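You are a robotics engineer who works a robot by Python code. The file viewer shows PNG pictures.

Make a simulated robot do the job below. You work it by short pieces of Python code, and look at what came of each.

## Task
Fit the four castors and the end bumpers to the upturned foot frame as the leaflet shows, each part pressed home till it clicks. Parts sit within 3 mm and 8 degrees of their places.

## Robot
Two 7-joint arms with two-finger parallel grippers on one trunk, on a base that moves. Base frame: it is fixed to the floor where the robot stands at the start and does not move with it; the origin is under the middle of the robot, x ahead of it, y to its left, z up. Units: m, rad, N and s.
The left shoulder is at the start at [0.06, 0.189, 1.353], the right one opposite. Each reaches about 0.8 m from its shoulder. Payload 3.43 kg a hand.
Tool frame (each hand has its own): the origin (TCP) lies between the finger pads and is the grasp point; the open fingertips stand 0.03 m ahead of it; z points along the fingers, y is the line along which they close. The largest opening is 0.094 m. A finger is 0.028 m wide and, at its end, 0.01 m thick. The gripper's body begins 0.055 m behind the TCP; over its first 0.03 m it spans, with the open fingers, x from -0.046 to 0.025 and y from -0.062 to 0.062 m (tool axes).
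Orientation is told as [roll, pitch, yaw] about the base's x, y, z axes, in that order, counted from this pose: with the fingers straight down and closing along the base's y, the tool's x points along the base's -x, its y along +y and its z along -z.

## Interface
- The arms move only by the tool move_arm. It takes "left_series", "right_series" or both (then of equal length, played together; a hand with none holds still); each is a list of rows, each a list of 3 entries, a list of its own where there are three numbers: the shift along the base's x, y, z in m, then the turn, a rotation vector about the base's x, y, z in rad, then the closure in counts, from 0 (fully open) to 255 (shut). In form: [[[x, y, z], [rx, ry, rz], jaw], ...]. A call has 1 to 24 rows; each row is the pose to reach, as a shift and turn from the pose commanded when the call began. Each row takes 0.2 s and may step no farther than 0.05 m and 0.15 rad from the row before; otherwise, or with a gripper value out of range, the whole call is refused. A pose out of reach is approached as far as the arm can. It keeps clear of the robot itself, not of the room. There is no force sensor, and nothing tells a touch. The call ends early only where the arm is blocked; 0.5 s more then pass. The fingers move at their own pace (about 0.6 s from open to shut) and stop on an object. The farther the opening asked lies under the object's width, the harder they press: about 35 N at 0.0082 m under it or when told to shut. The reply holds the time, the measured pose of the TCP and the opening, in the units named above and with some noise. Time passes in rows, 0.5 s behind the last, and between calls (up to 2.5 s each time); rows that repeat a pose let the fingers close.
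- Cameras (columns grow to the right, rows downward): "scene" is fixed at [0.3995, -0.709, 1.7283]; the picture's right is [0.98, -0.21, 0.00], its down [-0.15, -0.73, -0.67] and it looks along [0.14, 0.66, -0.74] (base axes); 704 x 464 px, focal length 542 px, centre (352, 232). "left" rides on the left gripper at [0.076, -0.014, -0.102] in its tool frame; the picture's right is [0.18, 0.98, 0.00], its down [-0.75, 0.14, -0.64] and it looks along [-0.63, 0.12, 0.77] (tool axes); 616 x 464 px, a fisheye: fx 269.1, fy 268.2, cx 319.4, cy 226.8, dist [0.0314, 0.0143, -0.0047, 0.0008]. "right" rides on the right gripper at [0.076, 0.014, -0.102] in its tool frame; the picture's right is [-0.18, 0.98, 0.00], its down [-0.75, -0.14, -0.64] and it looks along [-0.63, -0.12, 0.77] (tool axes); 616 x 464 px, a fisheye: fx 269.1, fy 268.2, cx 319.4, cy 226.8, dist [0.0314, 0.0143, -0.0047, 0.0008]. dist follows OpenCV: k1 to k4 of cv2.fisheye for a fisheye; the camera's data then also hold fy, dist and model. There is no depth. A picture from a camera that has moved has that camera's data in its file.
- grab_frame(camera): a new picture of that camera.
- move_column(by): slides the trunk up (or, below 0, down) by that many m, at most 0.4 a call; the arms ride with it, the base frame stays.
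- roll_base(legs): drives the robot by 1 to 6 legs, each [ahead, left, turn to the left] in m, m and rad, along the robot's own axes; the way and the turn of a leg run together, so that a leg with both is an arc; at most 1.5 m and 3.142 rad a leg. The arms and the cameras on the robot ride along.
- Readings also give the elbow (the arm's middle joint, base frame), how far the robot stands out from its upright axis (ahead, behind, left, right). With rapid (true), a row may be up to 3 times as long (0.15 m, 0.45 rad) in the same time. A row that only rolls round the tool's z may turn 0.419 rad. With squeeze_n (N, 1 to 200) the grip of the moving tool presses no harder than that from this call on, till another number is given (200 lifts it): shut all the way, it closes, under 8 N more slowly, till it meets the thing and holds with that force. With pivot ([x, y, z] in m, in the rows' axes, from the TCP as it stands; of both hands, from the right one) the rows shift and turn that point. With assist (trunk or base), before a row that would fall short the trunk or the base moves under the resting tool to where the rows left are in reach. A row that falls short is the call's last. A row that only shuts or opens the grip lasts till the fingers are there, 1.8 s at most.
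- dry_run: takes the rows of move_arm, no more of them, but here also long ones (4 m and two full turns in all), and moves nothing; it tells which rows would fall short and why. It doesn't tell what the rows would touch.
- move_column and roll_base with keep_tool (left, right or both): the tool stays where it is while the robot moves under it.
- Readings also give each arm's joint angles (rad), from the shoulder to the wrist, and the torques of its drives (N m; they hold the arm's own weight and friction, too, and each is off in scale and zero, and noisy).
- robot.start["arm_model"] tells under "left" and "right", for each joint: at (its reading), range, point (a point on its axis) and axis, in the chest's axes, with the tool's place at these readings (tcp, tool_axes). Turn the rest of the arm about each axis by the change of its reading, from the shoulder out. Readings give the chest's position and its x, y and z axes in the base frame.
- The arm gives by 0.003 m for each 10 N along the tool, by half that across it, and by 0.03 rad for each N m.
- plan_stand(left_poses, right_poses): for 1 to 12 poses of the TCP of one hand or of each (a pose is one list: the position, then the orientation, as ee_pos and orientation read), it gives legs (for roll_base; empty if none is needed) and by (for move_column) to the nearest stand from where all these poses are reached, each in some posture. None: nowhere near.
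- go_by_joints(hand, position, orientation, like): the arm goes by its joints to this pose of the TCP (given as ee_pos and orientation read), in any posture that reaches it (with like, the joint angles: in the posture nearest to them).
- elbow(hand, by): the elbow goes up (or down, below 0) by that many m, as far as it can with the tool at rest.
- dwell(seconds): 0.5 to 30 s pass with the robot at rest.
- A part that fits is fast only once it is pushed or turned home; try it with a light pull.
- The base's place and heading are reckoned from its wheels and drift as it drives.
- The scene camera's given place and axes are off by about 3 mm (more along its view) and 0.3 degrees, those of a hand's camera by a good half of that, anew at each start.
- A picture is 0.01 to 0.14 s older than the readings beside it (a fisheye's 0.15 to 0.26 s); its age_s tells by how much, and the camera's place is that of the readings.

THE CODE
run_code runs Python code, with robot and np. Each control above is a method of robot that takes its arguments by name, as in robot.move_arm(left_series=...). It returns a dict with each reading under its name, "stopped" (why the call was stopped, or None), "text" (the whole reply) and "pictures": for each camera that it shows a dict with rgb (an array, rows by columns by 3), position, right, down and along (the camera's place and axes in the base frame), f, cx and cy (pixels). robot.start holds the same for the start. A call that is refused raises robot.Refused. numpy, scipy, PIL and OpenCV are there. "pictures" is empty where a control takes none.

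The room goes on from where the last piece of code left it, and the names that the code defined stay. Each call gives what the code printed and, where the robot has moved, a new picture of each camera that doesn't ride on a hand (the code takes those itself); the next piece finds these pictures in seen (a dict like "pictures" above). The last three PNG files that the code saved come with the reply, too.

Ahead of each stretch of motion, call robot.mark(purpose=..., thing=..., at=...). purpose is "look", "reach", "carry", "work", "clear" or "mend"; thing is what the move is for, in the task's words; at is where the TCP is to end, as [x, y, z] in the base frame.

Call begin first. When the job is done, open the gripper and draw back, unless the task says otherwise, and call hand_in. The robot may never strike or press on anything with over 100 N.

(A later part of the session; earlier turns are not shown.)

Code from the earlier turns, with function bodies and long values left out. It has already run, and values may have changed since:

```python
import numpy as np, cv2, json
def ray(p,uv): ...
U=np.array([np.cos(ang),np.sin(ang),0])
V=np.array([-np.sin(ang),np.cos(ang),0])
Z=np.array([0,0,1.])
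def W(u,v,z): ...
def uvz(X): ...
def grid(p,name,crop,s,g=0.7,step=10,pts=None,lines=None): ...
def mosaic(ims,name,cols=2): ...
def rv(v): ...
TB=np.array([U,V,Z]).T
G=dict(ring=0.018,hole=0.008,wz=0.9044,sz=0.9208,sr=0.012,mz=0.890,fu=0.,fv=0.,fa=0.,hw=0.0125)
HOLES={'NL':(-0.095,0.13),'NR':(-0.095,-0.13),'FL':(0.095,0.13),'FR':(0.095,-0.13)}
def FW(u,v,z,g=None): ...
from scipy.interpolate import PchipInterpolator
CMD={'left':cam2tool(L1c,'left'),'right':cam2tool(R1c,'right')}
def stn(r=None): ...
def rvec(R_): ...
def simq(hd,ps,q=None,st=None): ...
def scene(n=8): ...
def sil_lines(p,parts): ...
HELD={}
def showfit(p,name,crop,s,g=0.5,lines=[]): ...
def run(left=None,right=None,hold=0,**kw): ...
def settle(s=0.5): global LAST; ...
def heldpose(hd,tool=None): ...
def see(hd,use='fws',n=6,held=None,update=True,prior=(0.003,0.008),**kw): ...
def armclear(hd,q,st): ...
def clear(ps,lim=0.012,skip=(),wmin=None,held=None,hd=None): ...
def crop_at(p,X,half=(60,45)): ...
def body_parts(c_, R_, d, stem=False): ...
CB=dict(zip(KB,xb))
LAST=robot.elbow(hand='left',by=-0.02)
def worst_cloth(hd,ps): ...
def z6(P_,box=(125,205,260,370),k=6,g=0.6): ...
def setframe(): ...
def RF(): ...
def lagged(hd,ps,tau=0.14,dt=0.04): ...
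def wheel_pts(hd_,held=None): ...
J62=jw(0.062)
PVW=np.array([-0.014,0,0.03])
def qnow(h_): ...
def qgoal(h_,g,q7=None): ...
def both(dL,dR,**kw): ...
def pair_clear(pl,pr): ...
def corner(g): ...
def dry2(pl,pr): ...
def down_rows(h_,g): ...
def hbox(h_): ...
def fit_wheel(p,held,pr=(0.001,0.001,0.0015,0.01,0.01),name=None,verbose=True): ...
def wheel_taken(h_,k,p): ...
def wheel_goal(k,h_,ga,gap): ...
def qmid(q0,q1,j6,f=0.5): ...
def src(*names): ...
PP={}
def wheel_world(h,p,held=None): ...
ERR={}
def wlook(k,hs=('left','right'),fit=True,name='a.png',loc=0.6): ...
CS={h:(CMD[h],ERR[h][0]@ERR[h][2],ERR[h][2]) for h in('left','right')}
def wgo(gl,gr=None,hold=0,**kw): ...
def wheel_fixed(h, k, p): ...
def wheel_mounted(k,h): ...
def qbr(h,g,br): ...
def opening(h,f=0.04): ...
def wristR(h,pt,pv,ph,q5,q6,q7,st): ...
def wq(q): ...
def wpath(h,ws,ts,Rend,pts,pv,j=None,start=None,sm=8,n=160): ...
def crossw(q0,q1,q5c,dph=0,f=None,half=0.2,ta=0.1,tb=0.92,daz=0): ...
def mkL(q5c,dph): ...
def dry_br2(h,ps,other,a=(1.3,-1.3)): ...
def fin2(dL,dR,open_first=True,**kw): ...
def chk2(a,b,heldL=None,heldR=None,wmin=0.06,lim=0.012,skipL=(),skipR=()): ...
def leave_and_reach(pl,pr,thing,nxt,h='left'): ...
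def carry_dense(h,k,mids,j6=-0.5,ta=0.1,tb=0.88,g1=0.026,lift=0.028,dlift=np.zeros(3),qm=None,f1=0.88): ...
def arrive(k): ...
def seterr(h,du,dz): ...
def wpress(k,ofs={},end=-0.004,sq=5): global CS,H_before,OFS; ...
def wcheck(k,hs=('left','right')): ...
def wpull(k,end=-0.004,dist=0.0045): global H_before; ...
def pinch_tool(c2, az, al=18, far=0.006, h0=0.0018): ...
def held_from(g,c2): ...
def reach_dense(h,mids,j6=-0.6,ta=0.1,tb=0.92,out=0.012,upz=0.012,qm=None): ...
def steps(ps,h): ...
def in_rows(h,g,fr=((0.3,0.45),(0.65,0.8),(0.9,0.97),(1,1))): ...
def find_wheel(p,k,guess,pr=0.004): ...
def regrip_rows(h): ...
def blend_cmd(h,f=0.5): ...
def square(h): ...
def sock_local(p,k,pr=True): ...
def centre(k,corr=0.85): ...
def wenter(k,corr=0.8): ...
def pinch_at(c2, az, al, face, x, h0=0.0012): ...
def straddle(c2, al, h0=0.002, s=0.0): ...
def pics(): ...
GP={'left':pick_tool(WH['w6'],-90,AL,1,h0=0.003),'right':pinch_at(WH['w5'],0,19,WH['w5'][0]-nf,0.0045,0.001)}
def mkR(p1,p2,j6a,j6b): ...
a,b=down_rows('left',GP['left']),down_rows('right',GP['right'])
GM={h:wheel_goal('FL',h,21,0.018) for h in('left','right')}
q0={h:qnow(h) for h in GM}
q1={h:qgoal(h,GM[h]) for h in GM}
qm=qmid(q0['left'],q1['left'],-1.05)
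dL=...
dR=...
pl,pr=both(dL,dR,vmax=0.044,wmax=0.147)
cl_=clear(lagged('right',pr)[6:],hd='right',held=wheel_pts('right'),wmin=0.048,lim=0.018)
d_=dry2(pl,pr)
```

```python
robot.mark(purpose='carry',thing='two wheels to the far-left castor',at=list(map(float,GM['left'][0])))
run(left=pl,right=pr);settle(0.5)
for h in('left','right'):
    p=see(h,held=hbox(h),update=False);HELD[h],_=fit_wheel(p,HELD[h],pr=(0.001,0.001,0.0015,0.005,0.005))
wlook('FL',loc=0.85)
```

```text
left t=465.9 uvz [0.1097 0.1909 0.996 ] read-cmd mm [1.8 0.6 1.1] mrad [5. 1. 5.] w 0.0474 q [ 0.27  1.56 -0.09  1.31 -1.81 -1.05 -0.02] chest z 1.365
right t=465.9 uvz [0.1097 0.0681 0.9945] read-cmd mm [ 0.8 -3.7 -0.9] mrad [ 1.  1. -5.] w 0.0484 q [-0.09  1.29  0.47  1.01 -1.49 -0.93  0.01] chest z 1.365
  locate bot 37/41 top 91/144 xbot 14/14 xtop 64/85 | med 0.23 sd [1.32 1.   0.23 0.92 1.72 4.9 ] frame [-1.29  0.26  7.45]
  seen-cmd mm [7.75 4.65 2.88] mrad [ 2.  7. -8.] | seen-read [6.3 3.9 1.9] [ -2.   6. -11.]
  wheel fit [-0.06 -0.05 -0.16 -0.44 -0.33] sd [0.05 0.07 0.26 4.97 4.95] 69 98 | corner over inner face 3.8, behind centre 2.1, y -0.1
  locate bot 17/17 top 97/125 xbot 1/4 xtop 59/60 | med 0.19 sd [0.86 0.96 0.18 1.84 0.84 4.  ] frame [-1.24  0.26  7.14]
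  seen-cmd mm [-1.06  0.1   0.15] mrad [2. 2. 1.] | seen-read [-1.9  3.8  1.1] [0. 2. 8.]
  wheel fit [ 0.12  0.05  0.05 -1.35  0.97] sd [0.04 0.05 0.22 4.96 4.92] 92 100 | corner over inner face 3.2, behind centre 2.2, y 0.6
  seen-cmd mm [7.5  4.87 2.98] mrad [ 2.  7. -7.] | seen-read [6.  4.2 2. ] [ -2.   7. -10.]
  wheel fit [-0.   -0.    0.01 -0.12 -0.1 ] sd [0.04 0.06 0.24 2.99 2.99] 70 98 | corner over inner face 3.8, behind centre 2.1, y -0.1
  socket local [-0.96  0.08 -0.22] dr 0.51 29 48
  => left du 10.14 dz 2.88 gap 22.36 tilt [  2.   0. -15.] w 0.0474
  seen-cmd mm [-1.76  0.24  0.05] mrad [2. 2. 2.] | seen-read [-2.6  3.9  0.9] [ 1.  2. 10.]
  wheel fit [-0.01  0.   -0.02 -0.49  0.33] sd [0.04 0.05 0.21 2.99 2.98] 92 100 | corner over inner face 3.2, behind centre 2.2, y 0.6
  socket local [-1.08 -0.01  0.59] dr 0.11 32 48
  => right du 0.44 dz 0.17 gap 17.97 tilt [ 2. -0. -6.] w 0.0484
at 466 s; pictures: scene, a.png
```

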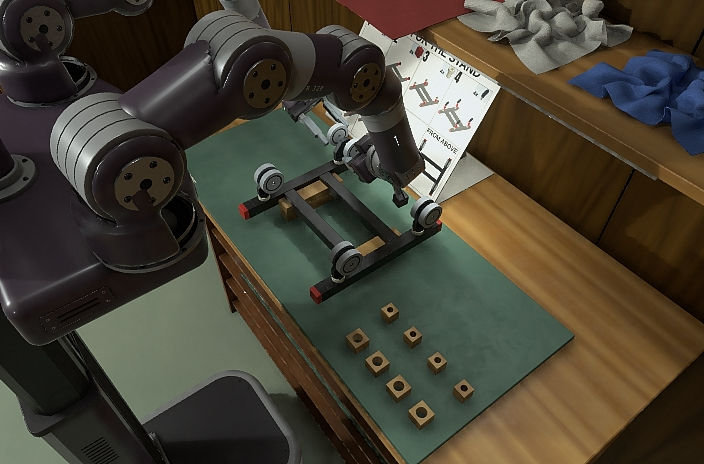

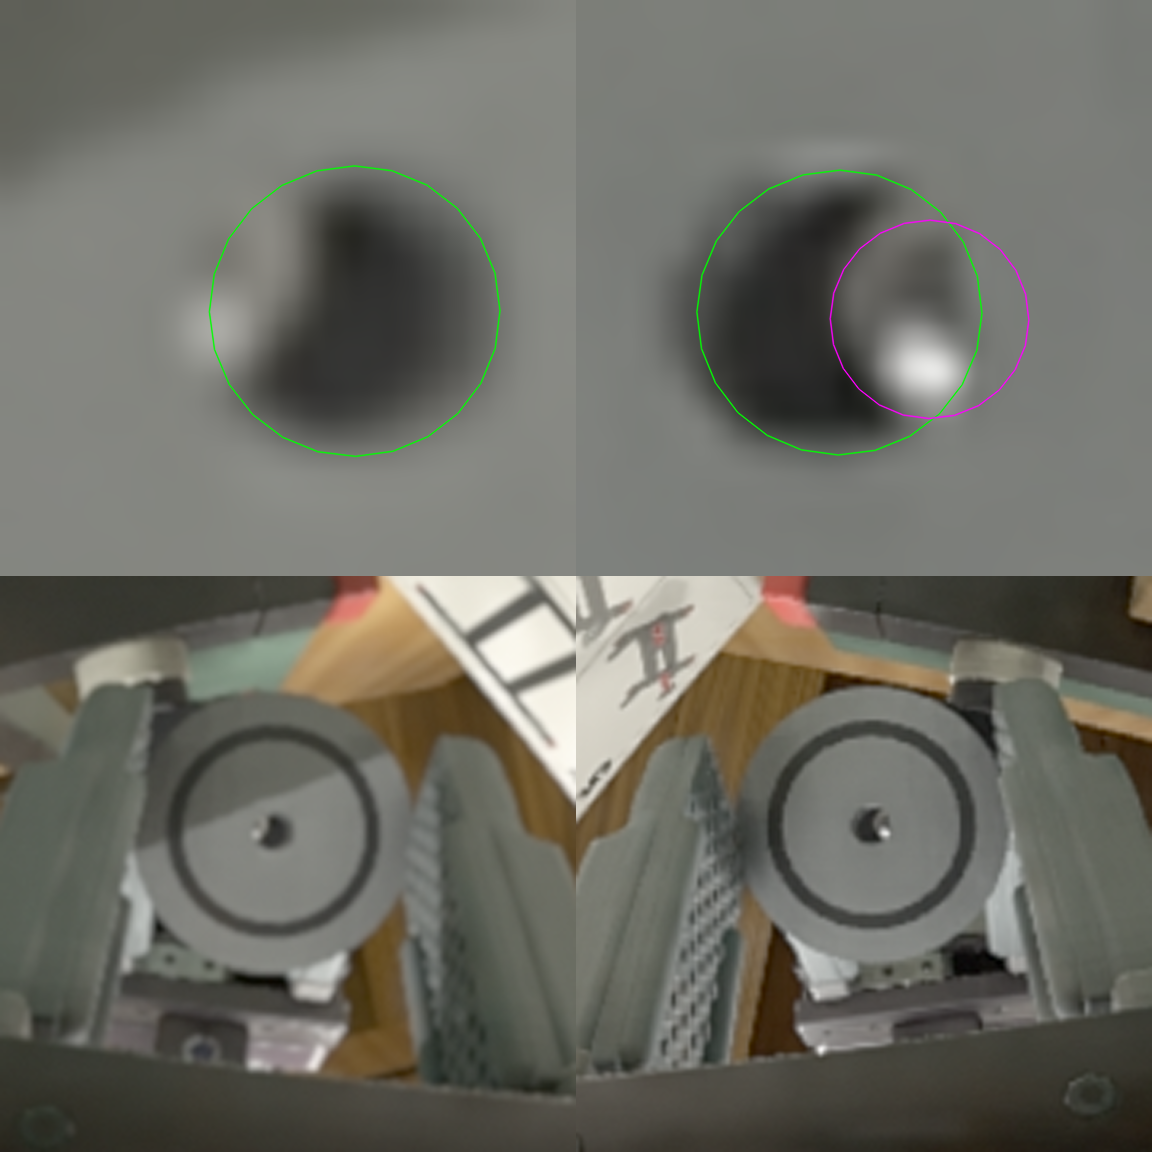

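```python
setframe();print(G['fu'],G['fv'],G['fa'])
_see0=see
def see(hd,**kw):
    kw.setdefault('prior',(0.0013,0.005));kw.setdefault('fprior',(0.0004,0.0004,0.0015));return _see0(hd,**kw)
wlook('FL',loc=0.85)
showfit(PP['left'],'b.png',(0,0,616,330),3,g=0.55,lines=sil_lines(PP['left'],body_parts(FW(*HOLES['FL'],0.953),RF(),CB)[:1]));
```

```text
-0.0010166849494276594 0.0006522124083504316 0.003650712753822507
  seen-cmd mm [0.34 1.38 1.32] mrad [-7. -2.  6.] | seen-read [-1.5  0.7  0.1] [-12.  -3.   3.]
  wheel fit [-0.   -0.    0.01 -0.12 -0.11] sd [0.05 0.06 0.25 2.99 2.99] 69 98 | corner over inner face 3.8, behind centre 2.1, y -0.1
  socket local [-0.9   0.01  0.31] dr 0.18 40 48
  => left du 1.23 dz 1.36 gap 19.33 tilt [-8. -0.  6.] w 0.0474
  seen-cmd mm [-0.37 -0.04  0.19] mrad [ 1.  2. -2.] | seen-read [-1.3  3.7  1.1] [-1.  3.  6.]
  wheel fit [-0.    0.   -0.   -0.51  0.32] sd [0.04 0.05 0.21 2.99 2.98] 92 100 | corner over inner face 3.2, behind centre 2.2, y 0.6
  socket local [-0.97 -0.01  0.62] dr 0.11 32 48
  => right du 0.51 dz 0.29 gap 18.02 tilt [ 0.  0. -4.] w 0.0484
at 466 s; pictures: a.png, b.png
```

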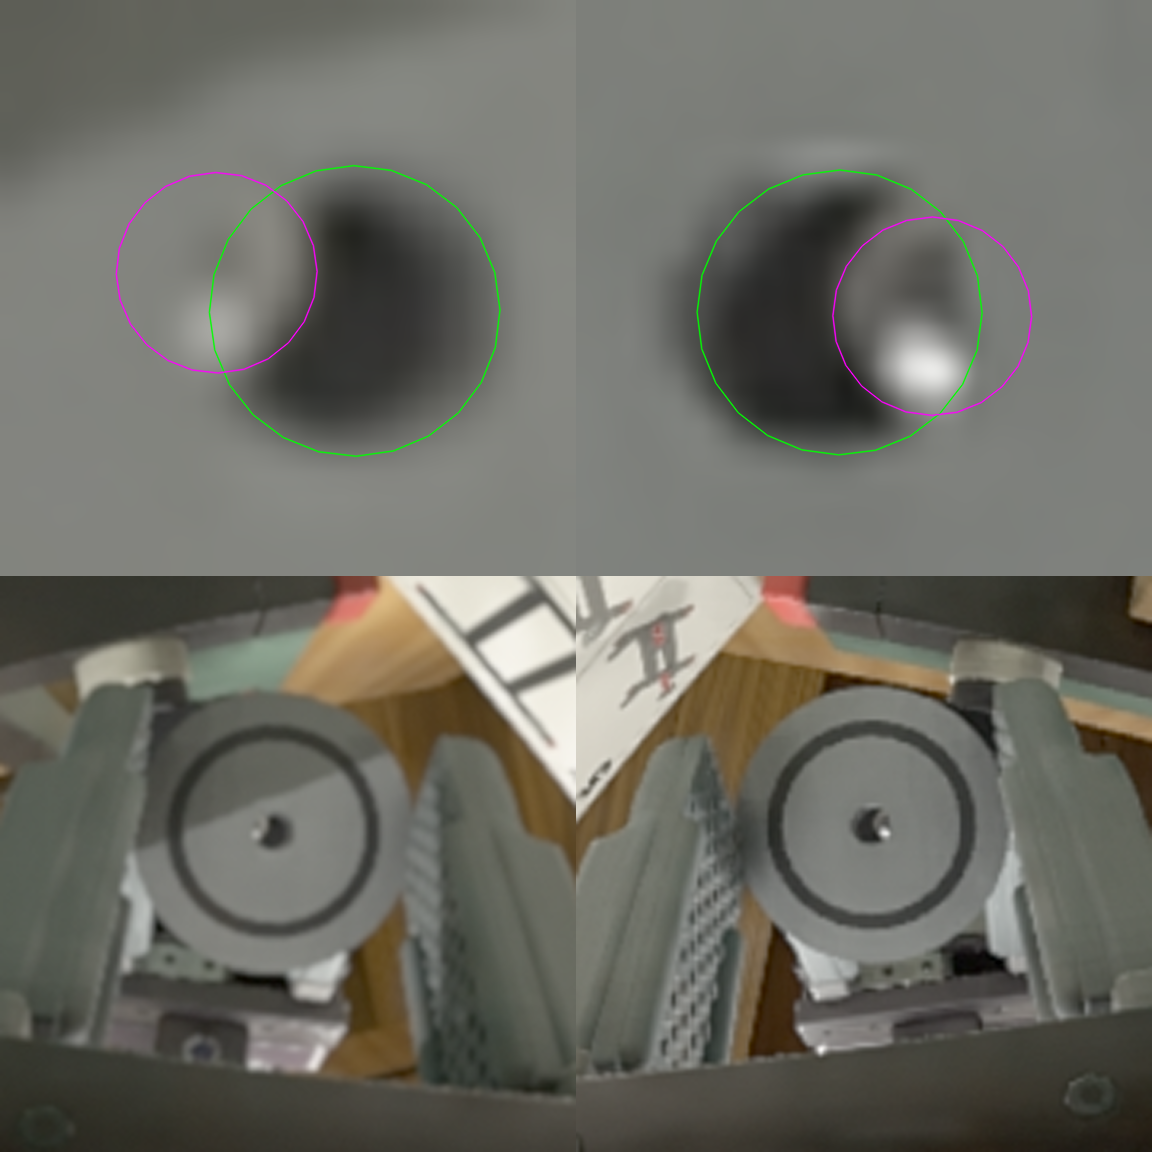

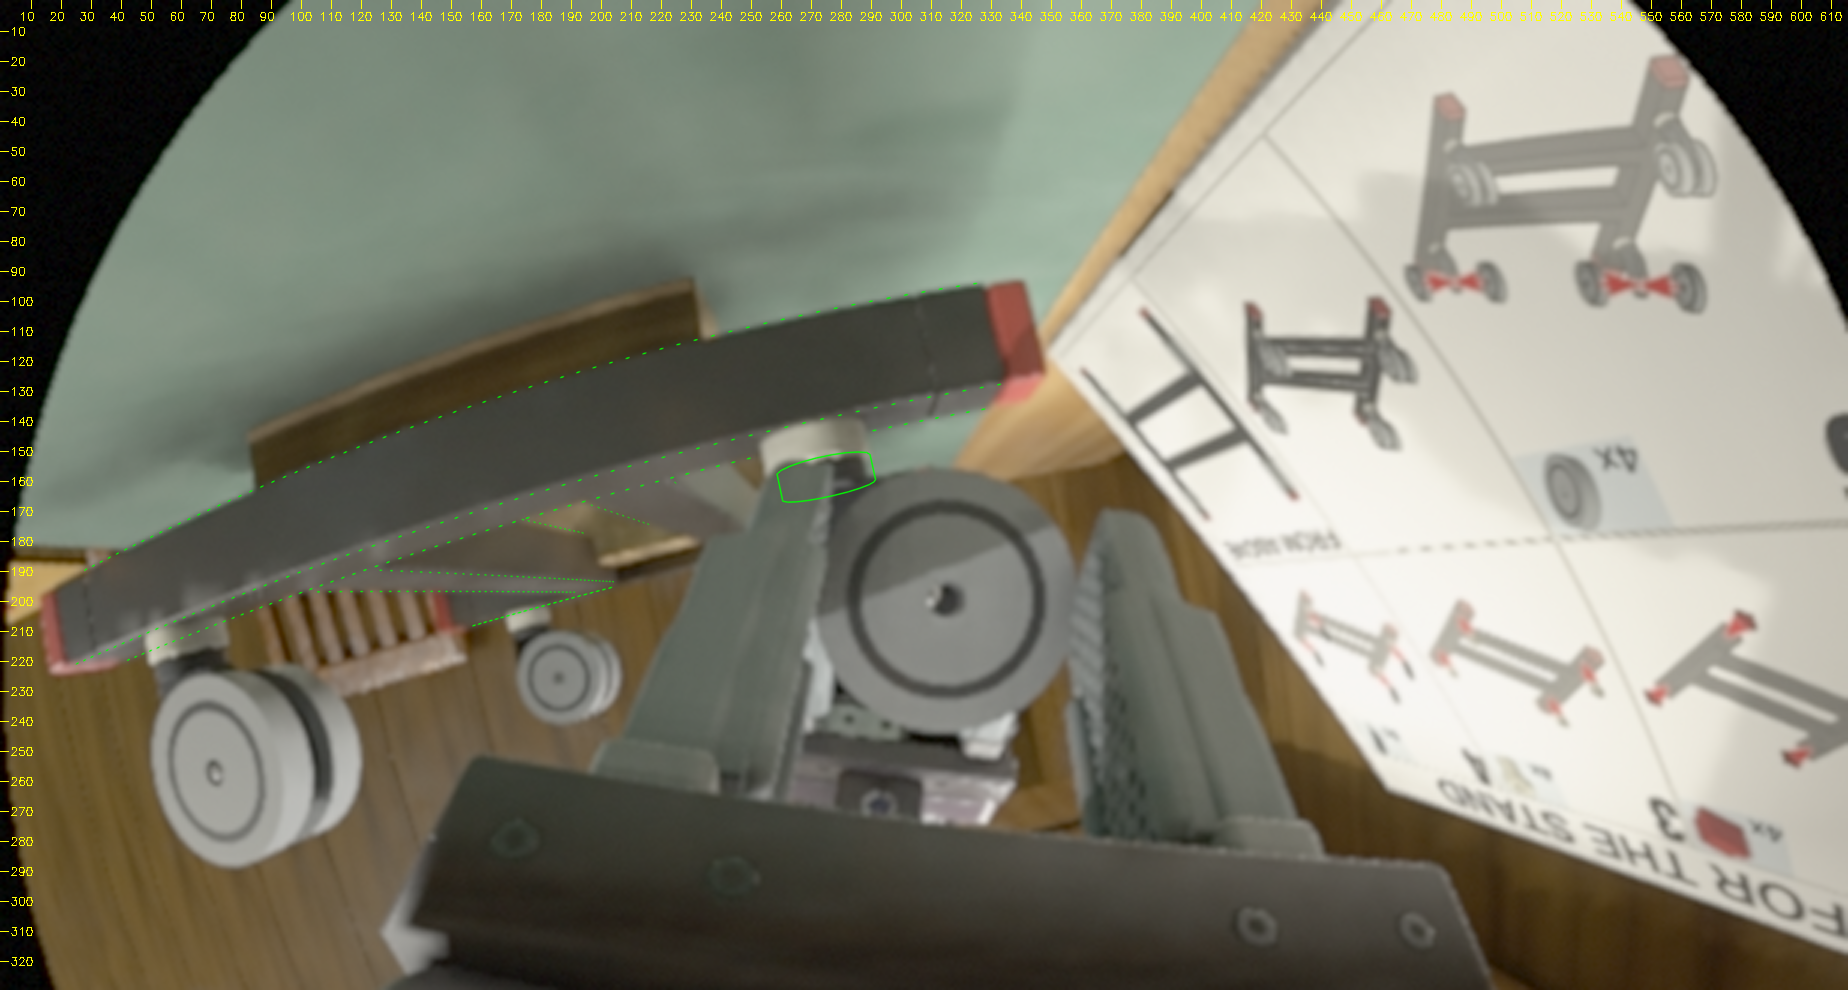

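```python
centre('FL',0.85)
```

```text
left t=467.4 uvz [0.1102 0.185  0.9971] read-cmd mm [3.2 0.5 3.2] mrad [-4.  2.  6.] w 0.0474 q [ 0.26  1.55 -0.08  1.31 -1.79 -1.05 -0.02] chest z 1.365
right t=467.4 uvz [0.1105 0.072  0.9954] read-cmd mm [ 2.  -4.4  0.2] mrad [  2.  -1. -11.] w 0.0484 q [-0.1   1.29  0.46  1.   -1.48 -0.92  0.01] chest z 1.365
  seen-cmd mm [2.34 1.19 3.03] mrad [ 4.  5. -3.] | seen-read [-0.7  0.7 -0.1] [ 6.  4. -8.]
  wheel fit [ 0.02  0.01 -0.07 -0.18 -0.17] sd [0.04 0.06 0.23 2.99 2.99] 74 98 | corner over inner face 3.9, behind centre 2.1, y -0.1
  socket local [-0.65  0.02  0.64] dr -0.51 41 48
  => left du 2.19 dz 1.77 gap 13.19 tilt [ 9. -0. -8.] w 0.0474
  seen-cmd mm [-0.27  0.57 -0.21] mrad [ 1.  2. -4.] | seen-read [-2.   4.5 -0.3] [-1.  3.  7.]
  wheel fit [-0.06 -0.02 -0.17 -0.64  0.29] sd [0.04 0.05 0.21 2.99 2.98] 93 100 | corner over inner face 3.4, behind centre 2.3, y 0.5
  socket local [-1.01 -0.01  0.67] dr 0.08 33 48
  => right du 0.61 dz -0.41 gap 12.65 tilt [ 0. -0. -5.] w 0.0484
at 468 s; pictures: scene, a.png
```

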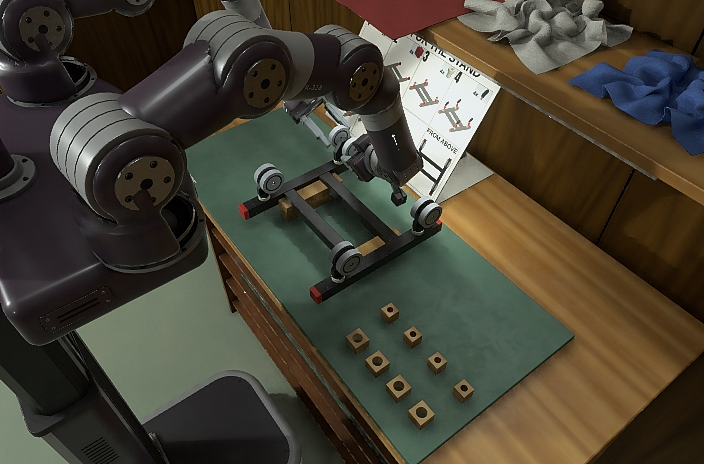

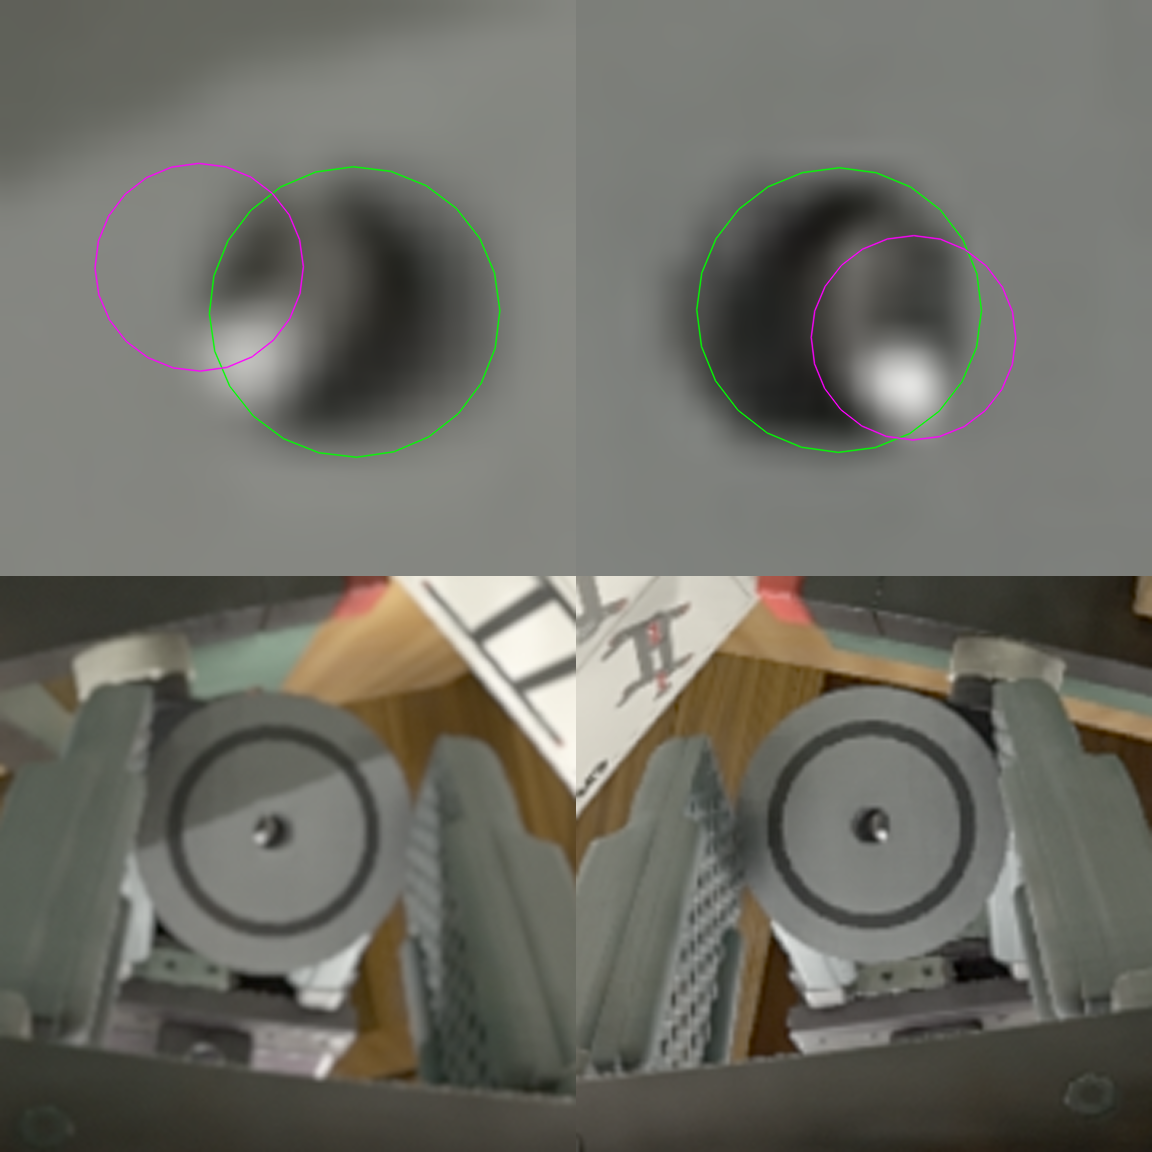

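```python
def pin_err(h,xy):
    p=PP[h];c_,R_=wheel_world(h,p);b=crop_at(p,c_,(12,12));px=np.array([b[0]+(xy[0]%576+0.5)/24-0.5,b[1]+(xy[1]+0.5)/24-0.5])
    o,d=ray(p,px);e,w,n=ERR[h];pl_=c_-n*(e@n-0.009);X=o+d*((pl_-o)@n)/(d@n);er=pl_-X
    print(h,'du %.2f dz %.2f'%(er@RF()[:,0]*1e3,er[2]*1e3));return er@RF()[:,0]*1e3,er[2]*1e3
eL_=pin_err('left',(252,295));eR_=pin_err('right',(907,322))
```

```text
left du 1.04 dz 0.76
right du 0.43 dz -0.04
at 468 s; pictures: none, as the robot has not moved
```

```python
seterr('left',1.15,0.9);seterr('right',0.4,0.0)
for h in('left','right'): e,w,n=ERR[h];ERR[h]=(e,w*0,n)
wenter('FL',1.0)
```

```text
left t=469.1 uvz [0.1087 0.1776 0.9928] read-cmd mm [ 2.7 -0.7 -0.2] mrad [-2.  1.  6.] w 0.0474 q [ 0.24  1.55 -0.07  1.32 -1.78 -1.04 -0.04] chest z 1.365
right t=469.1 uvz [0.1096 0.0783 0.9951] read-cmd mm [ 1.5 -3.8 -0.1] mrad [  2.  -1. -11.] w 0.0484 q [-0.12  1.3   0.46  1.   -1.47 -0.92  0.01] chest z 1.365
   defl uvz mm [-0.4 -0.9 -3.4] mrad [0. 0. 0.] w 0.0474 dtau [-0.3 -0.2 -0.1  0.2  0.   0.  -0. ]
left F [-0.1 -0.6  0.5]
   defl uvz mm [-0.2  0.3 -0.2] mrad [0. 0. 0.] w 0.0484 dtau [ 0.  -0.6 -0.4 -0.2  0.1  0.1  0. ]
right F [0.6 0.2 0.5]
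  seen-cmd mm [2.42 1.44 2.28] mrad [ 4.  6. -2.] | seen-read [-0.2  1.9  2.6] [ 5.  4. -7.]
  wheel fit [-0.03  0.01 -0.   -0.03 -0.13] sd [0.05 0.06 0.25 2.99 2.99] 69 98 | corner over inner face 3.9, behind centre 2.1, y -0.1
  socket local [-0.21  0.01  0.53] dr -0.59 41 48
  => left du 1.10 dz 0.10 gap 7.35 tilt [ 9. -0. -8.] w 0.0474
  seen-cmd mm [-0.85  0.15 -0.7 ] mrad [ 1.  2. -3.] | seen-read [-2.4  3.8 -0.6] [-1.  3.  8.]
  wheel fit [-0.05 -0.02 -0.17 -0.68  0.34] sd [0.04 0.05 0.21 2.99 2.98] 95 100 | corner over inner face 3.6, behind centre 2.3, y 0.5
  socket local [-1.05 -0.01  0.62] dr 0.05 35 48
  => right du -0.08 dz -0.93 gap 7.18 tilt [ 0. -0. -5.] w 0.0484
at 470 s; pictures: scene, a.png
```

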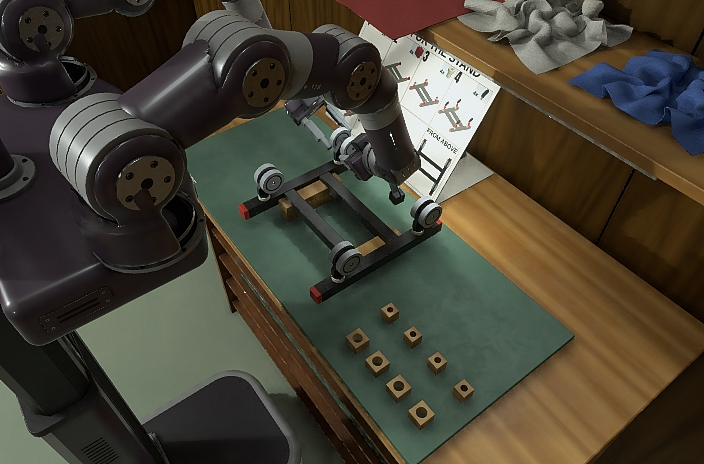

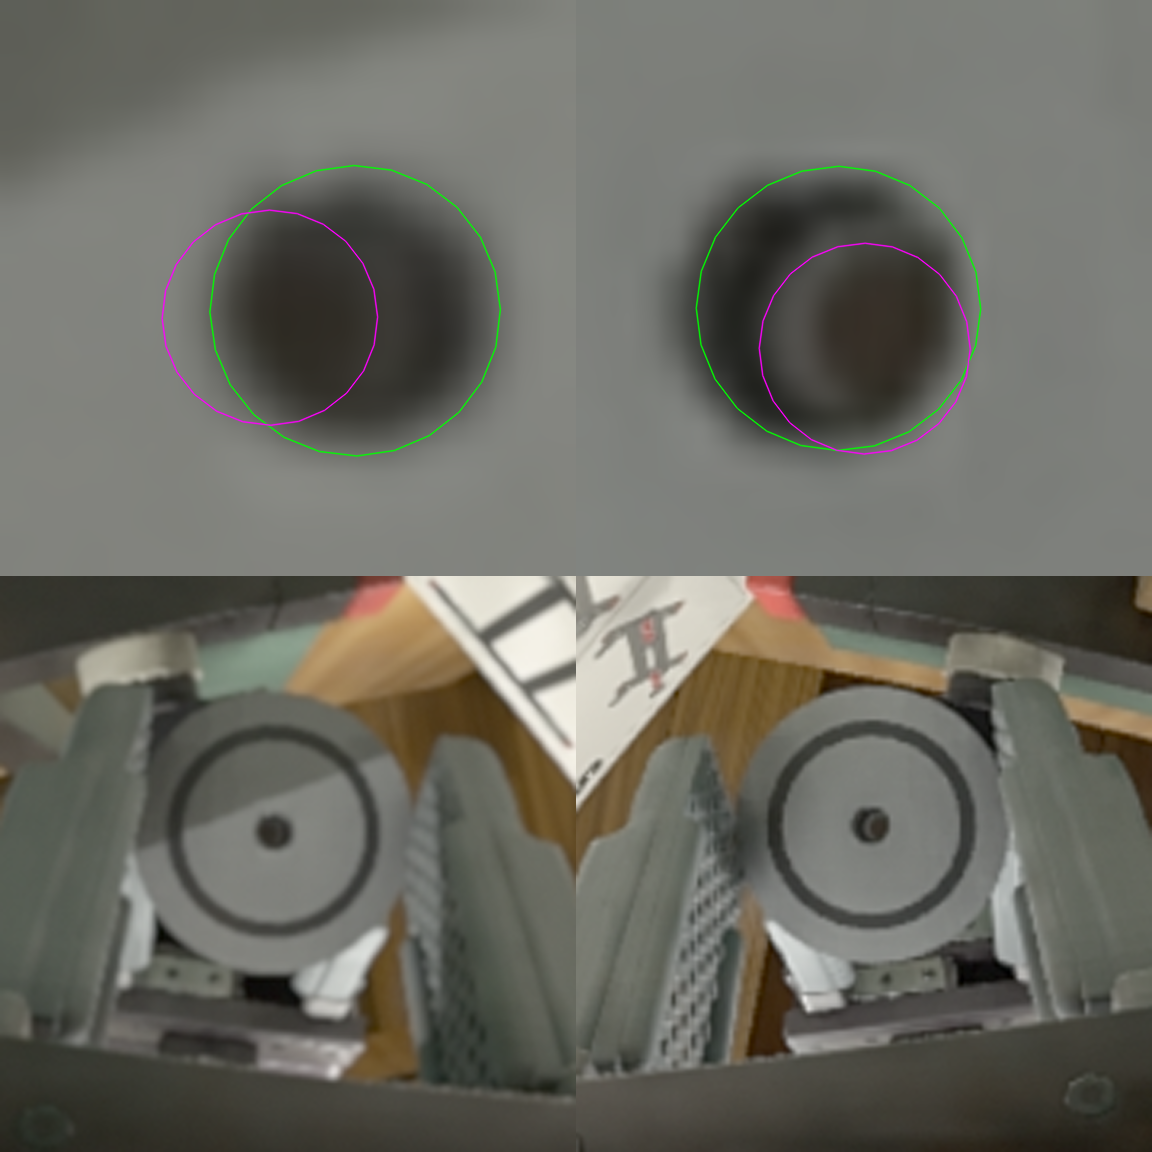

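```python
wpress('FL',{'right':Z*0.0002})
```

```text
left t=471.5 uvz [0.1072 0.1677 0.9937] read-cmd mm [1.2 0.8 0.7] mrad [4. 2. 3.] w 0.0482 q [ 0.22  1.54 -0.06  1.34 -1.75 -1.02 -0.05] chest z 1.365
right t=471.5 uvz [0.1084 0.0871 0.9943] read-cmd mm [ 0.3 -6.1 -1.1] mrad [-5. -0. -8.] w 0.0489 q [-0.14  1.29  0.47  1.   -1.45 -0.9   0.01] chest z 1.365
   defl uvz mm [-1.5  1.2  0.9] mrad [ 8.  0. -4.] w 0.0481 dtau [-2.7  0.6  0.8  0.5 -0.  -0.8  0. ]
left F [-0.3 -5.6 -0.1]
  seen-cmd mm [2.48 2.55 2.19] mrad [4. 4. 5.] | seen-read [1.2 1.7 1.6] [-3.  3.  3.]
  wheel fit [-0.31  0.94  0.26  0.21  0.41] sd [0.04 0.06 0.21 2.99 2.98] 83 100 | corner over inner face 0.7, behind centre 2.0, y -0.3
  => left wheel from seat du 0.99 dz 0.05 gap 0.56 | slipped in hand -3.21 mm
   defl uvz mm [-1.2 -2.4 -0.9] mrad [-7.  0.  1.] w 0.0489 dtau [-2.7 -0.5  0.2  0.2 -0.1 -1.6  0. ]
right F [-3.3  4.2  3.1]
  seen-cmd mm [-1.89 -1.46 -0.9 ] mrad [-6.  4. -1.] | seen-read [-2.1  4.7  0.2] [-1.  4.  9.]
  wheel fit [-0.29  1.1  -2.63  0.7   0.07] sd [0.04 0.05 0.24 2.99 2.98] 82 100 | corner over inner face 3.3, behind centre 2.4, y -0.6
  => right wheel from seat du -0.93 dz -0.69 gap -2.33 | slipped in hand -0.22 mm
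at 472 s; pictures: scene, a.png
```

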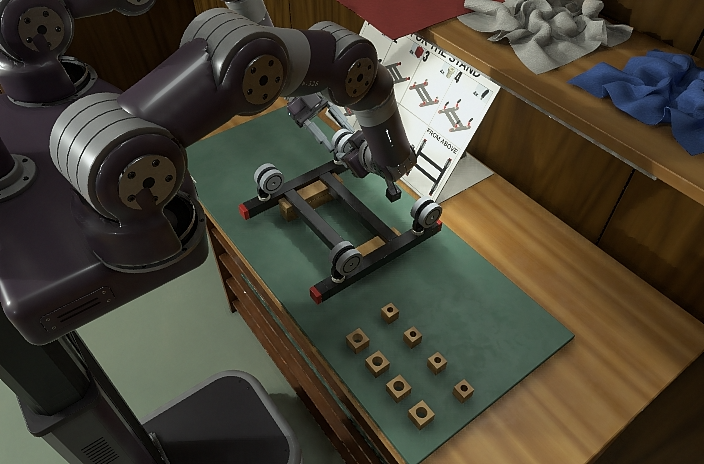

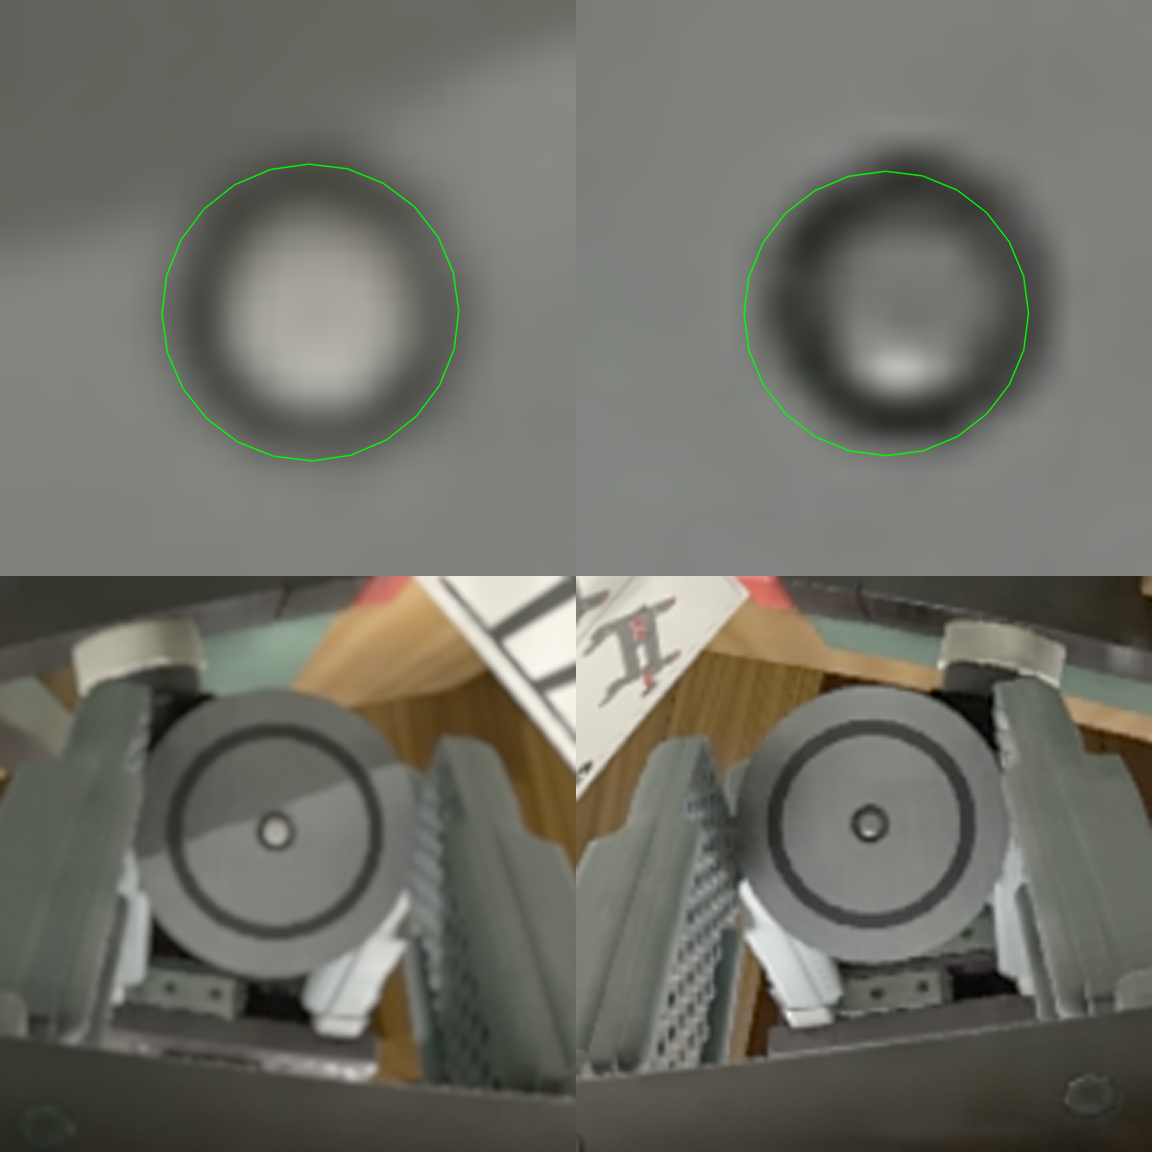

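```python
H_before={'right':HELD['right']}
wgo([],[-0.005,-0.006]);settle(0.5);wcheck('FL',('right',))
```

```text
right t=472.6 uvz [0.1086 0.0888 0.996 ] read-cmd mm [ 0.5 -6.4  0.6] mrad [-5. -0. -8.] w 0.0493 q [-0.14  1.29  0.47  1.   -1.45 -0.9   0.01] chest z 1.365
   defl uvz mm [-1.  -2.7  0.7] mrad [-7.  0.  3.] w 0.0489 dtau [-2.8 -0.3 -0.5 -0.1  0.1 -1.4  0. ]
right F [-1.3  5.3  1.5]
  seen-cmd mm [-1.88 -1.95 -0.84] mrad [-5.  4. -2.] | seen-read [-2.4  4.5 -1.3] [-0.  4.  6.]
  wheel fit [-0.39  1.22 -2.93  0.7   0.05] sd [0.04 0.05 0.24 2.99 2.98] 80 100 | corner over inner face 2.3, behind centre 2.6, y -0.6
  => right wheel from seat du -1.00 dz -0.82 gap -2.63 | slipped in hand -1.00 mm
at 473 s; pictures: scene, a.png
```

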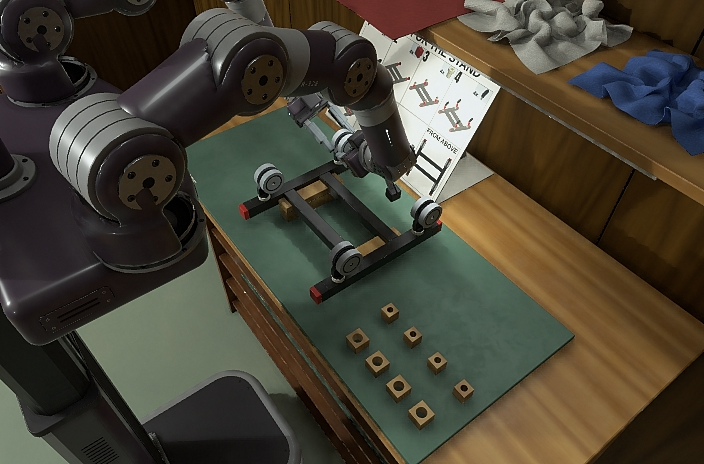

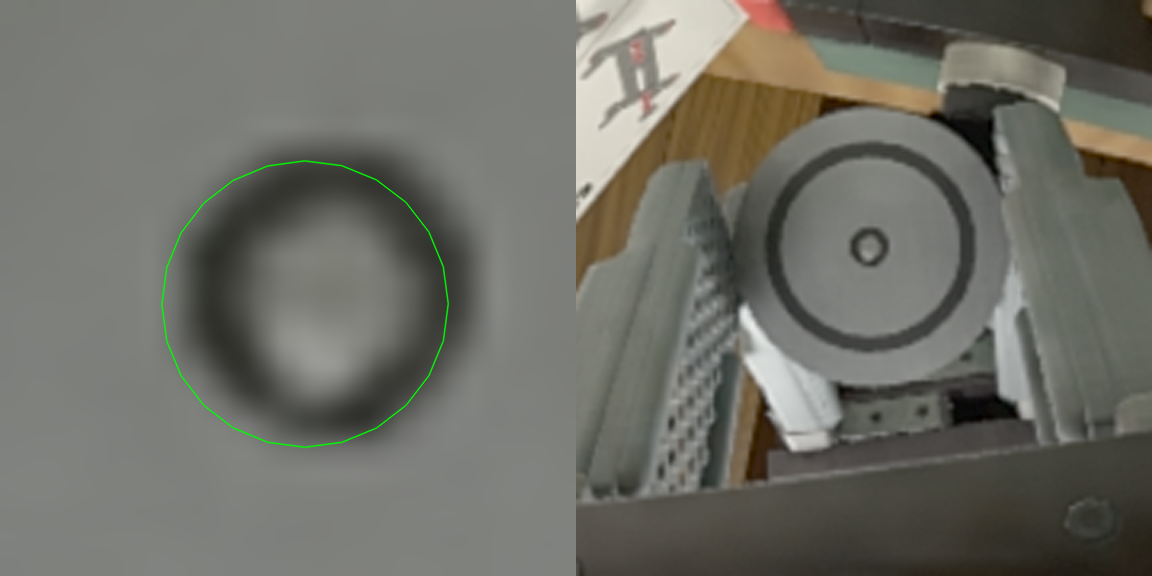

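```python
H_before={h:HELD[h] for h in CS}
def pullg(end,d,dist=0.0045): g=end+d;return [end+d*0.6,g]+[g+dist*f for f in(0.25,0.5,0.75,1)]
wgo(pullg(-0.004,0.0013),pullg(-0.006,0.0022),hold=1,squeeze_n=2);settle(0.5);wcheck('FL')
```

```text
left t=475.1 uvz [0.1079 0.1692 0.9948] read-cmd mm [ 2.  -3.6  1.8] mrad [4. 1. 1.] w 0.0484 q [ 0.23  1.54 -0.06  1.33 -1.76 -1.03 -0.05] chest z 1.3641
right t=475.1 uvz [0.1075 0.0841 0.9951] read-cmd mm [-0.6 -4.4 -0.3] mrad [ 5. -4. -5.] w 0.0493 q [-0.13  1.3   0.47  1.   -1.45 -0.92  0.  ] chest z 1.3641
   defl uvz mm [-0.8 -3.   2. ] mrad [ 7.  0. -4.] w 0.0483 dtau [ 2.   1.7  1.4  0.9 -0.8  0.4  0.1]
left F [-3.8  4.8 -1.4]
  seen-cmd mm [-0.05 -1.58  1.38] mrad [-6. -3. 10.] | seen-read [-2.2  1.9 -0.6] [-12.  -5.   8.]
  wheel fit [ 0.02 -1.44 -0.18 -0.29 -0.03] sd [0.04 0.06 0.22 2.99 2.98] 82 100 | corner over inner face 2.4, behind centre 2.1, y 0.3
  => left wheel from seat du -1.35 dz -0.50 gap 0.11 | slipped in hand 1.79 mm
   defl uvz mm [-2.1 -0.7 -0.2] mrad [ 3. -4.  6.] w 0.0493 dtau [ 1.2 -0.2 -0.2 -0.   0.1  0.1  0. ]
right F [-0.1 -2.6  0.9]
  seen-cmd mm [-1.06 -0.17 -1.19] mrad [ 2. -2. -1.] | seen-read [-0.5  4.2 -1. ] [-2.  2.  4.]
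  wheel fit [-0.21  0.88 -2.51  0.63  0.21] sd [0.04 0.05 0.23 2.99 2.98] 90 100 | corner over inner face 7.0, behind centre 2.0, y -0.5
  => right wheel from seat du -0.75 dz -0.52 gap -2.22 | slipped in hand 4.63 mm
at 476 s; pictures: scene, a.png
```

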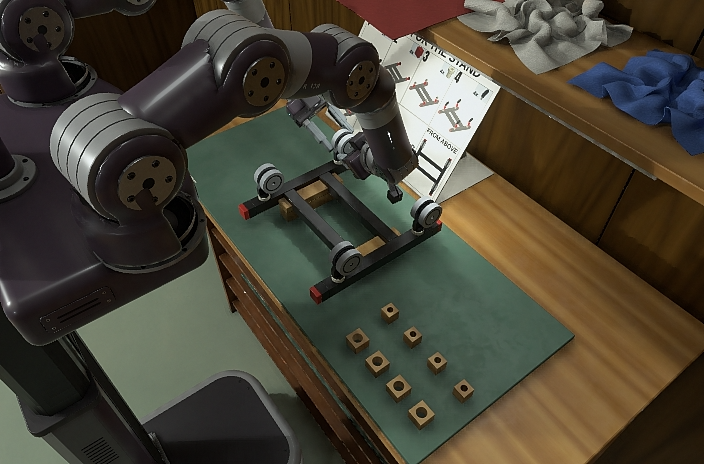

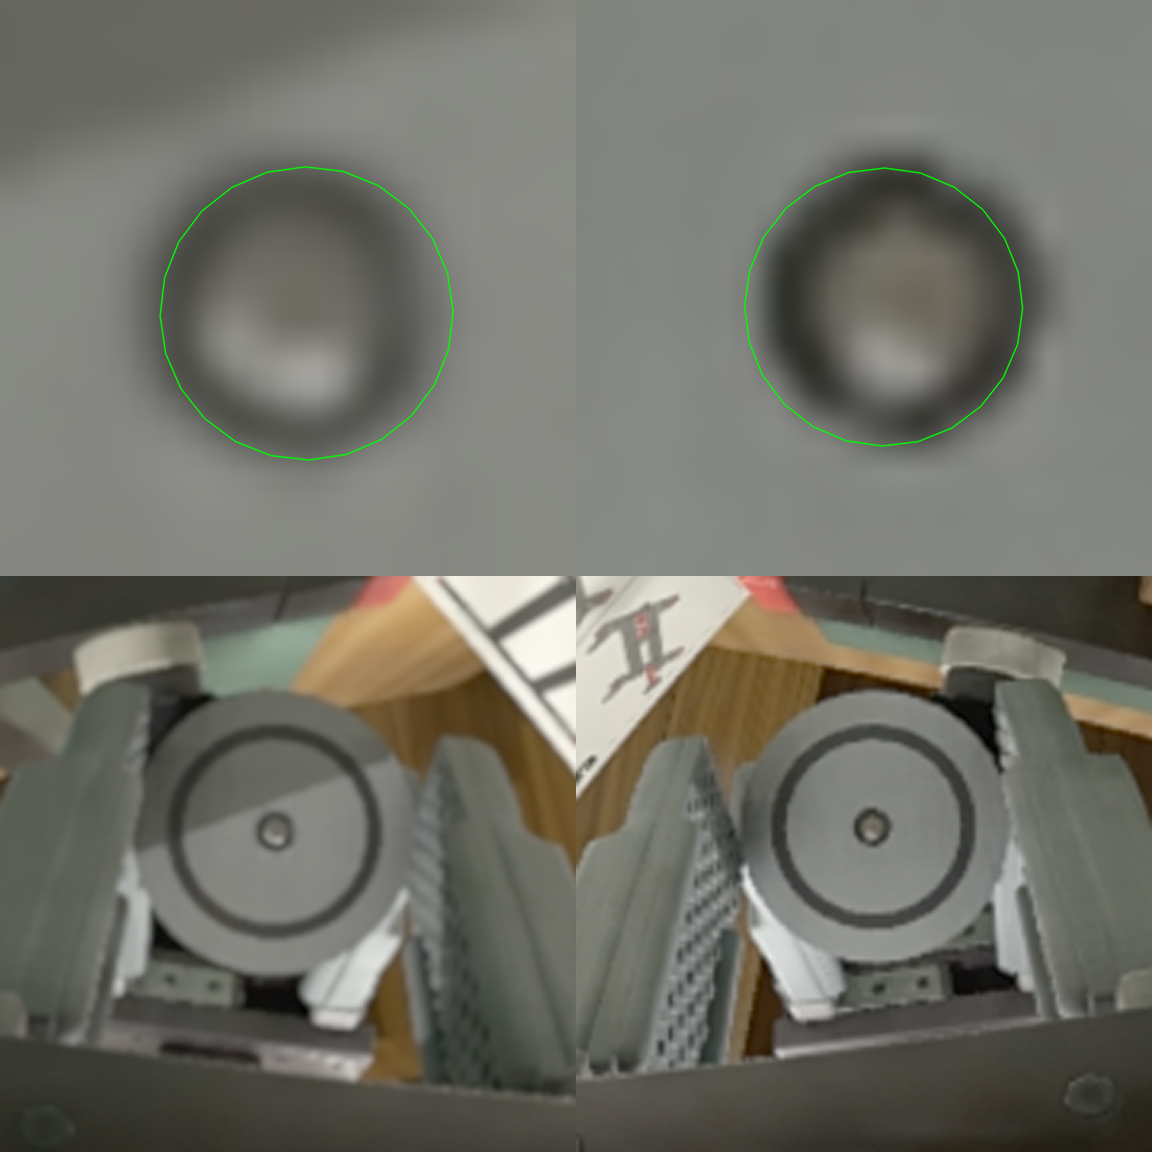

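```python
for h in('left','right'): wheel_mounted('FL',h);blend_cmd(h,0.6)
setframe()
def away(h,mids,Rend):
    c=CMD[h];n=V*(1 if h=='left' else -1);p0=corner(c);e=rvec(Rend@c[1].T);s=np.linspace(0,1,160)
    f=PchipInterpolator([0]+[m[0] for m in mids],np.array([p0]+[m[1] if m[1] is not None else p0+n*0.011+Z*0.014 for m in mids]));k=np.clip((s-0.15)/0.85,0,1)
    Rs=np.array([rv(e*x)@c[1] for x in k]);return f(s)-Rs@PVW,Rs,np.full(160,J62)
RL=rv(U*0.2)@CMD['left'][1];RR=rv(-U*0.2)@CMD['right'][1]
dL=away('left',[(0.12,None),(0.5,W(0.05,0.2,1.04)),(1,W(-0.03,0.25,1.075))],RL)
dR=away('right',[(0.12,None),(0.5,W(0.05,0.075,1.06)),(1,W(-0.04,0.0,1.10))],RR)
pl,pr=fin2(dL,dR);chk2(pl,pr,lim=0.018);print(worst_cloth('left',pl),worst_cloth('right',pr),steps(pl,'left'),steps(pr,'right'))
print(np.round(pl[-1][1][:,2]@TB,2),np.round(pr[-1][1][:,2]@TB,2),clear([pl[-1]],hd='left',lim=0.1),clear([pr[-1]],hd='right',lim=0.1))
```

```text
left 10 [ 0.57  0.84  0.38  1.81 -1.94 -0.85 -0.36] err 0.0000 {'cloth': 0.025} {'fing-t1': (14.7, 0), 'fing-msFL': (13.9, 0), 'fing-mFLp': (5.9, 0), 'fing-mFLc': (12.1, 0), 'fing-wFLl': (3.6, 0), 'fing-wFLr': (14.7, 0)} 
   lag {'fing-t1': (14.9, 0), 'fing-msFL': (13.8, 0), 'fing-mFLp': (5.1, 0), 'fing-mFLc': (11.9, 0), 'fing-wFLl': (2.6, 0), 'fing-wFLr': (14.4, 0)}
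right 10 [ 0.12  0.48  0.78  1.83 -1.46 -0.81 -0.44] err 0.0000 {'cloth': 0.037} {'fing-t1': (15.1, 0), 'fing-msFL': (13.8, 0), 'fing-mFLp': (5.8, 0), 'fing-mFLc': (12.1, 0), 'fing-wFLl': (14.9, 0), 'fing-wFLr': (4.2, 0)} 
   lag {'fing-t1': (15.3, 0), 'fing-msFL': (13.7, 0), 'fing-mFLp': (5.2, 0), 'fing-mFLc': (11.8, 0), 'fing-wFLl': (14.7, 0), 'fing-wFLr': (3.2, 0)}
arm-arm 0.018 at 0, hand-hand 0.018
every row is in reach
[30, 26, 27, 35, 44, 62, 80, 97, 106, 112] [26, 25, 31, 38, 53, 79, 102, 122, 134, 142] (np.float64(0.03436457186798157), np.float64(0.03772368230243149)) (np.float64(0.037409256609710353), np.float64(0.037257001512000995))
[ 0.21 -0.69 -0.69] [ 0.2   0.7  -0.69] {} {'fing-wNRl': (99.6, 0), 'cam-mNRp': (96.6, 0), 'cam-wNRl': (90.6, 0), 'cam-wNRr': (82.1, 0)}
at 476 s; pictures: scene
```

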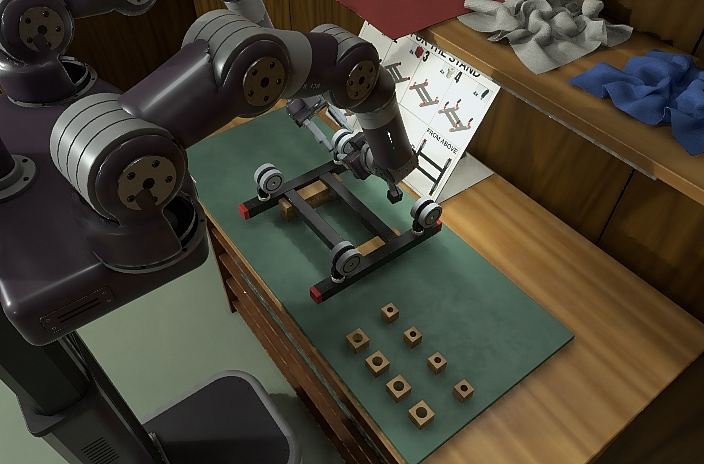

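```python
dR=away('right',[(0.12,None),(0.5,W(0.05,0.075,1.065)),(1,W(-0.04,0.0,1.12))],RR);pl,pr=fin2(dL,dR);print(dry2(pl,pr))
robot.mark(purpose='clear',thing='finished foot frame',at=list(map(float,pl[-1][0])))
run(left=pl[:1],right=pr[:1]);run(left=pl[1:],right=pr[1:]);settle(0.5)
for h in('left','right'): PP[h]=_see0(h,update=False,use='f',prior=(0.002,0.006))
S1=scene()
mosaic([z6(PP[h],(0,330,0,616),1.6,0.6) for h in('left','right')],'a.png',2)
grid(S1,'b.png',(220,110,470,320),6,g=0.7);
```

```text
every row is in reach
left t=476.2 uvz [0.1069 0.1726 0.9935] read-cmd mm [ 1.   1.4 -1. ] mrad [ 1.  4. -1.] w 0.0621 q [ 0.23  1.54 -0.06  1.33 -1.76 -1.03 -0.04] chest z 1.3649
right t=476.2 uvz [0.1073 0.0848 0.9952] read-cmd mm [ 0.3 -3.5  1.1] mrad [-2. -2. -2.] w 0.0621 q [-0.13  1.3   0.47  1.   -1.46 -0.92  0.  ] chest z 1.3649
left t=478.4 uvz [-0.0295  0.2811  1.0862] read-cmd mm [ 2.8  0.3 -0.6] mrad [ 3.  6. -6.] w 0.0621 q [ 0.56  0.99  0.09  1.97 -1.93 -0.84 -0.39] chest z 1.3648
right t=478.4 uvz [-0.0408 -0.033   1.1347] read-cmd mm [ 1.1 -2.1  3.1] mrad [-4. -1. -0.] w 0.0621 q [ 0.13  0.39  0.78  1.86 -1.51 -0.8  -0.36] chest z 1.3648
  locate bot 52/54 top 154/190 xbot 11/14 xtop 119/144 | med 0.17 sd [1.02 0.89 0.55 1.19 1.16 3.15] frame [-1.07  0.35  3.95]
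  seen-cmd mm [-0.03  1.52 -0.5 ] mrad [-1.  0. -2.] | seen-read [-2.7  1.2  0.1] [-3. -6.  6.]
  locate bot 31/31 top 92/116 xtop 66/76 | med 0.17 sd [0.96 1.12 0.55 3.37 2.52 3.67] frame [-0.91  0.23  4.04]
  seen-cmd mm [-1.26  0.92  2.12] mrad [-3.  1.  1.] | seen-read [-2.1  2.6 -0.8] [ 2.  0. -0.]
at 479 s; pictures: scene, a.png, b.png
```

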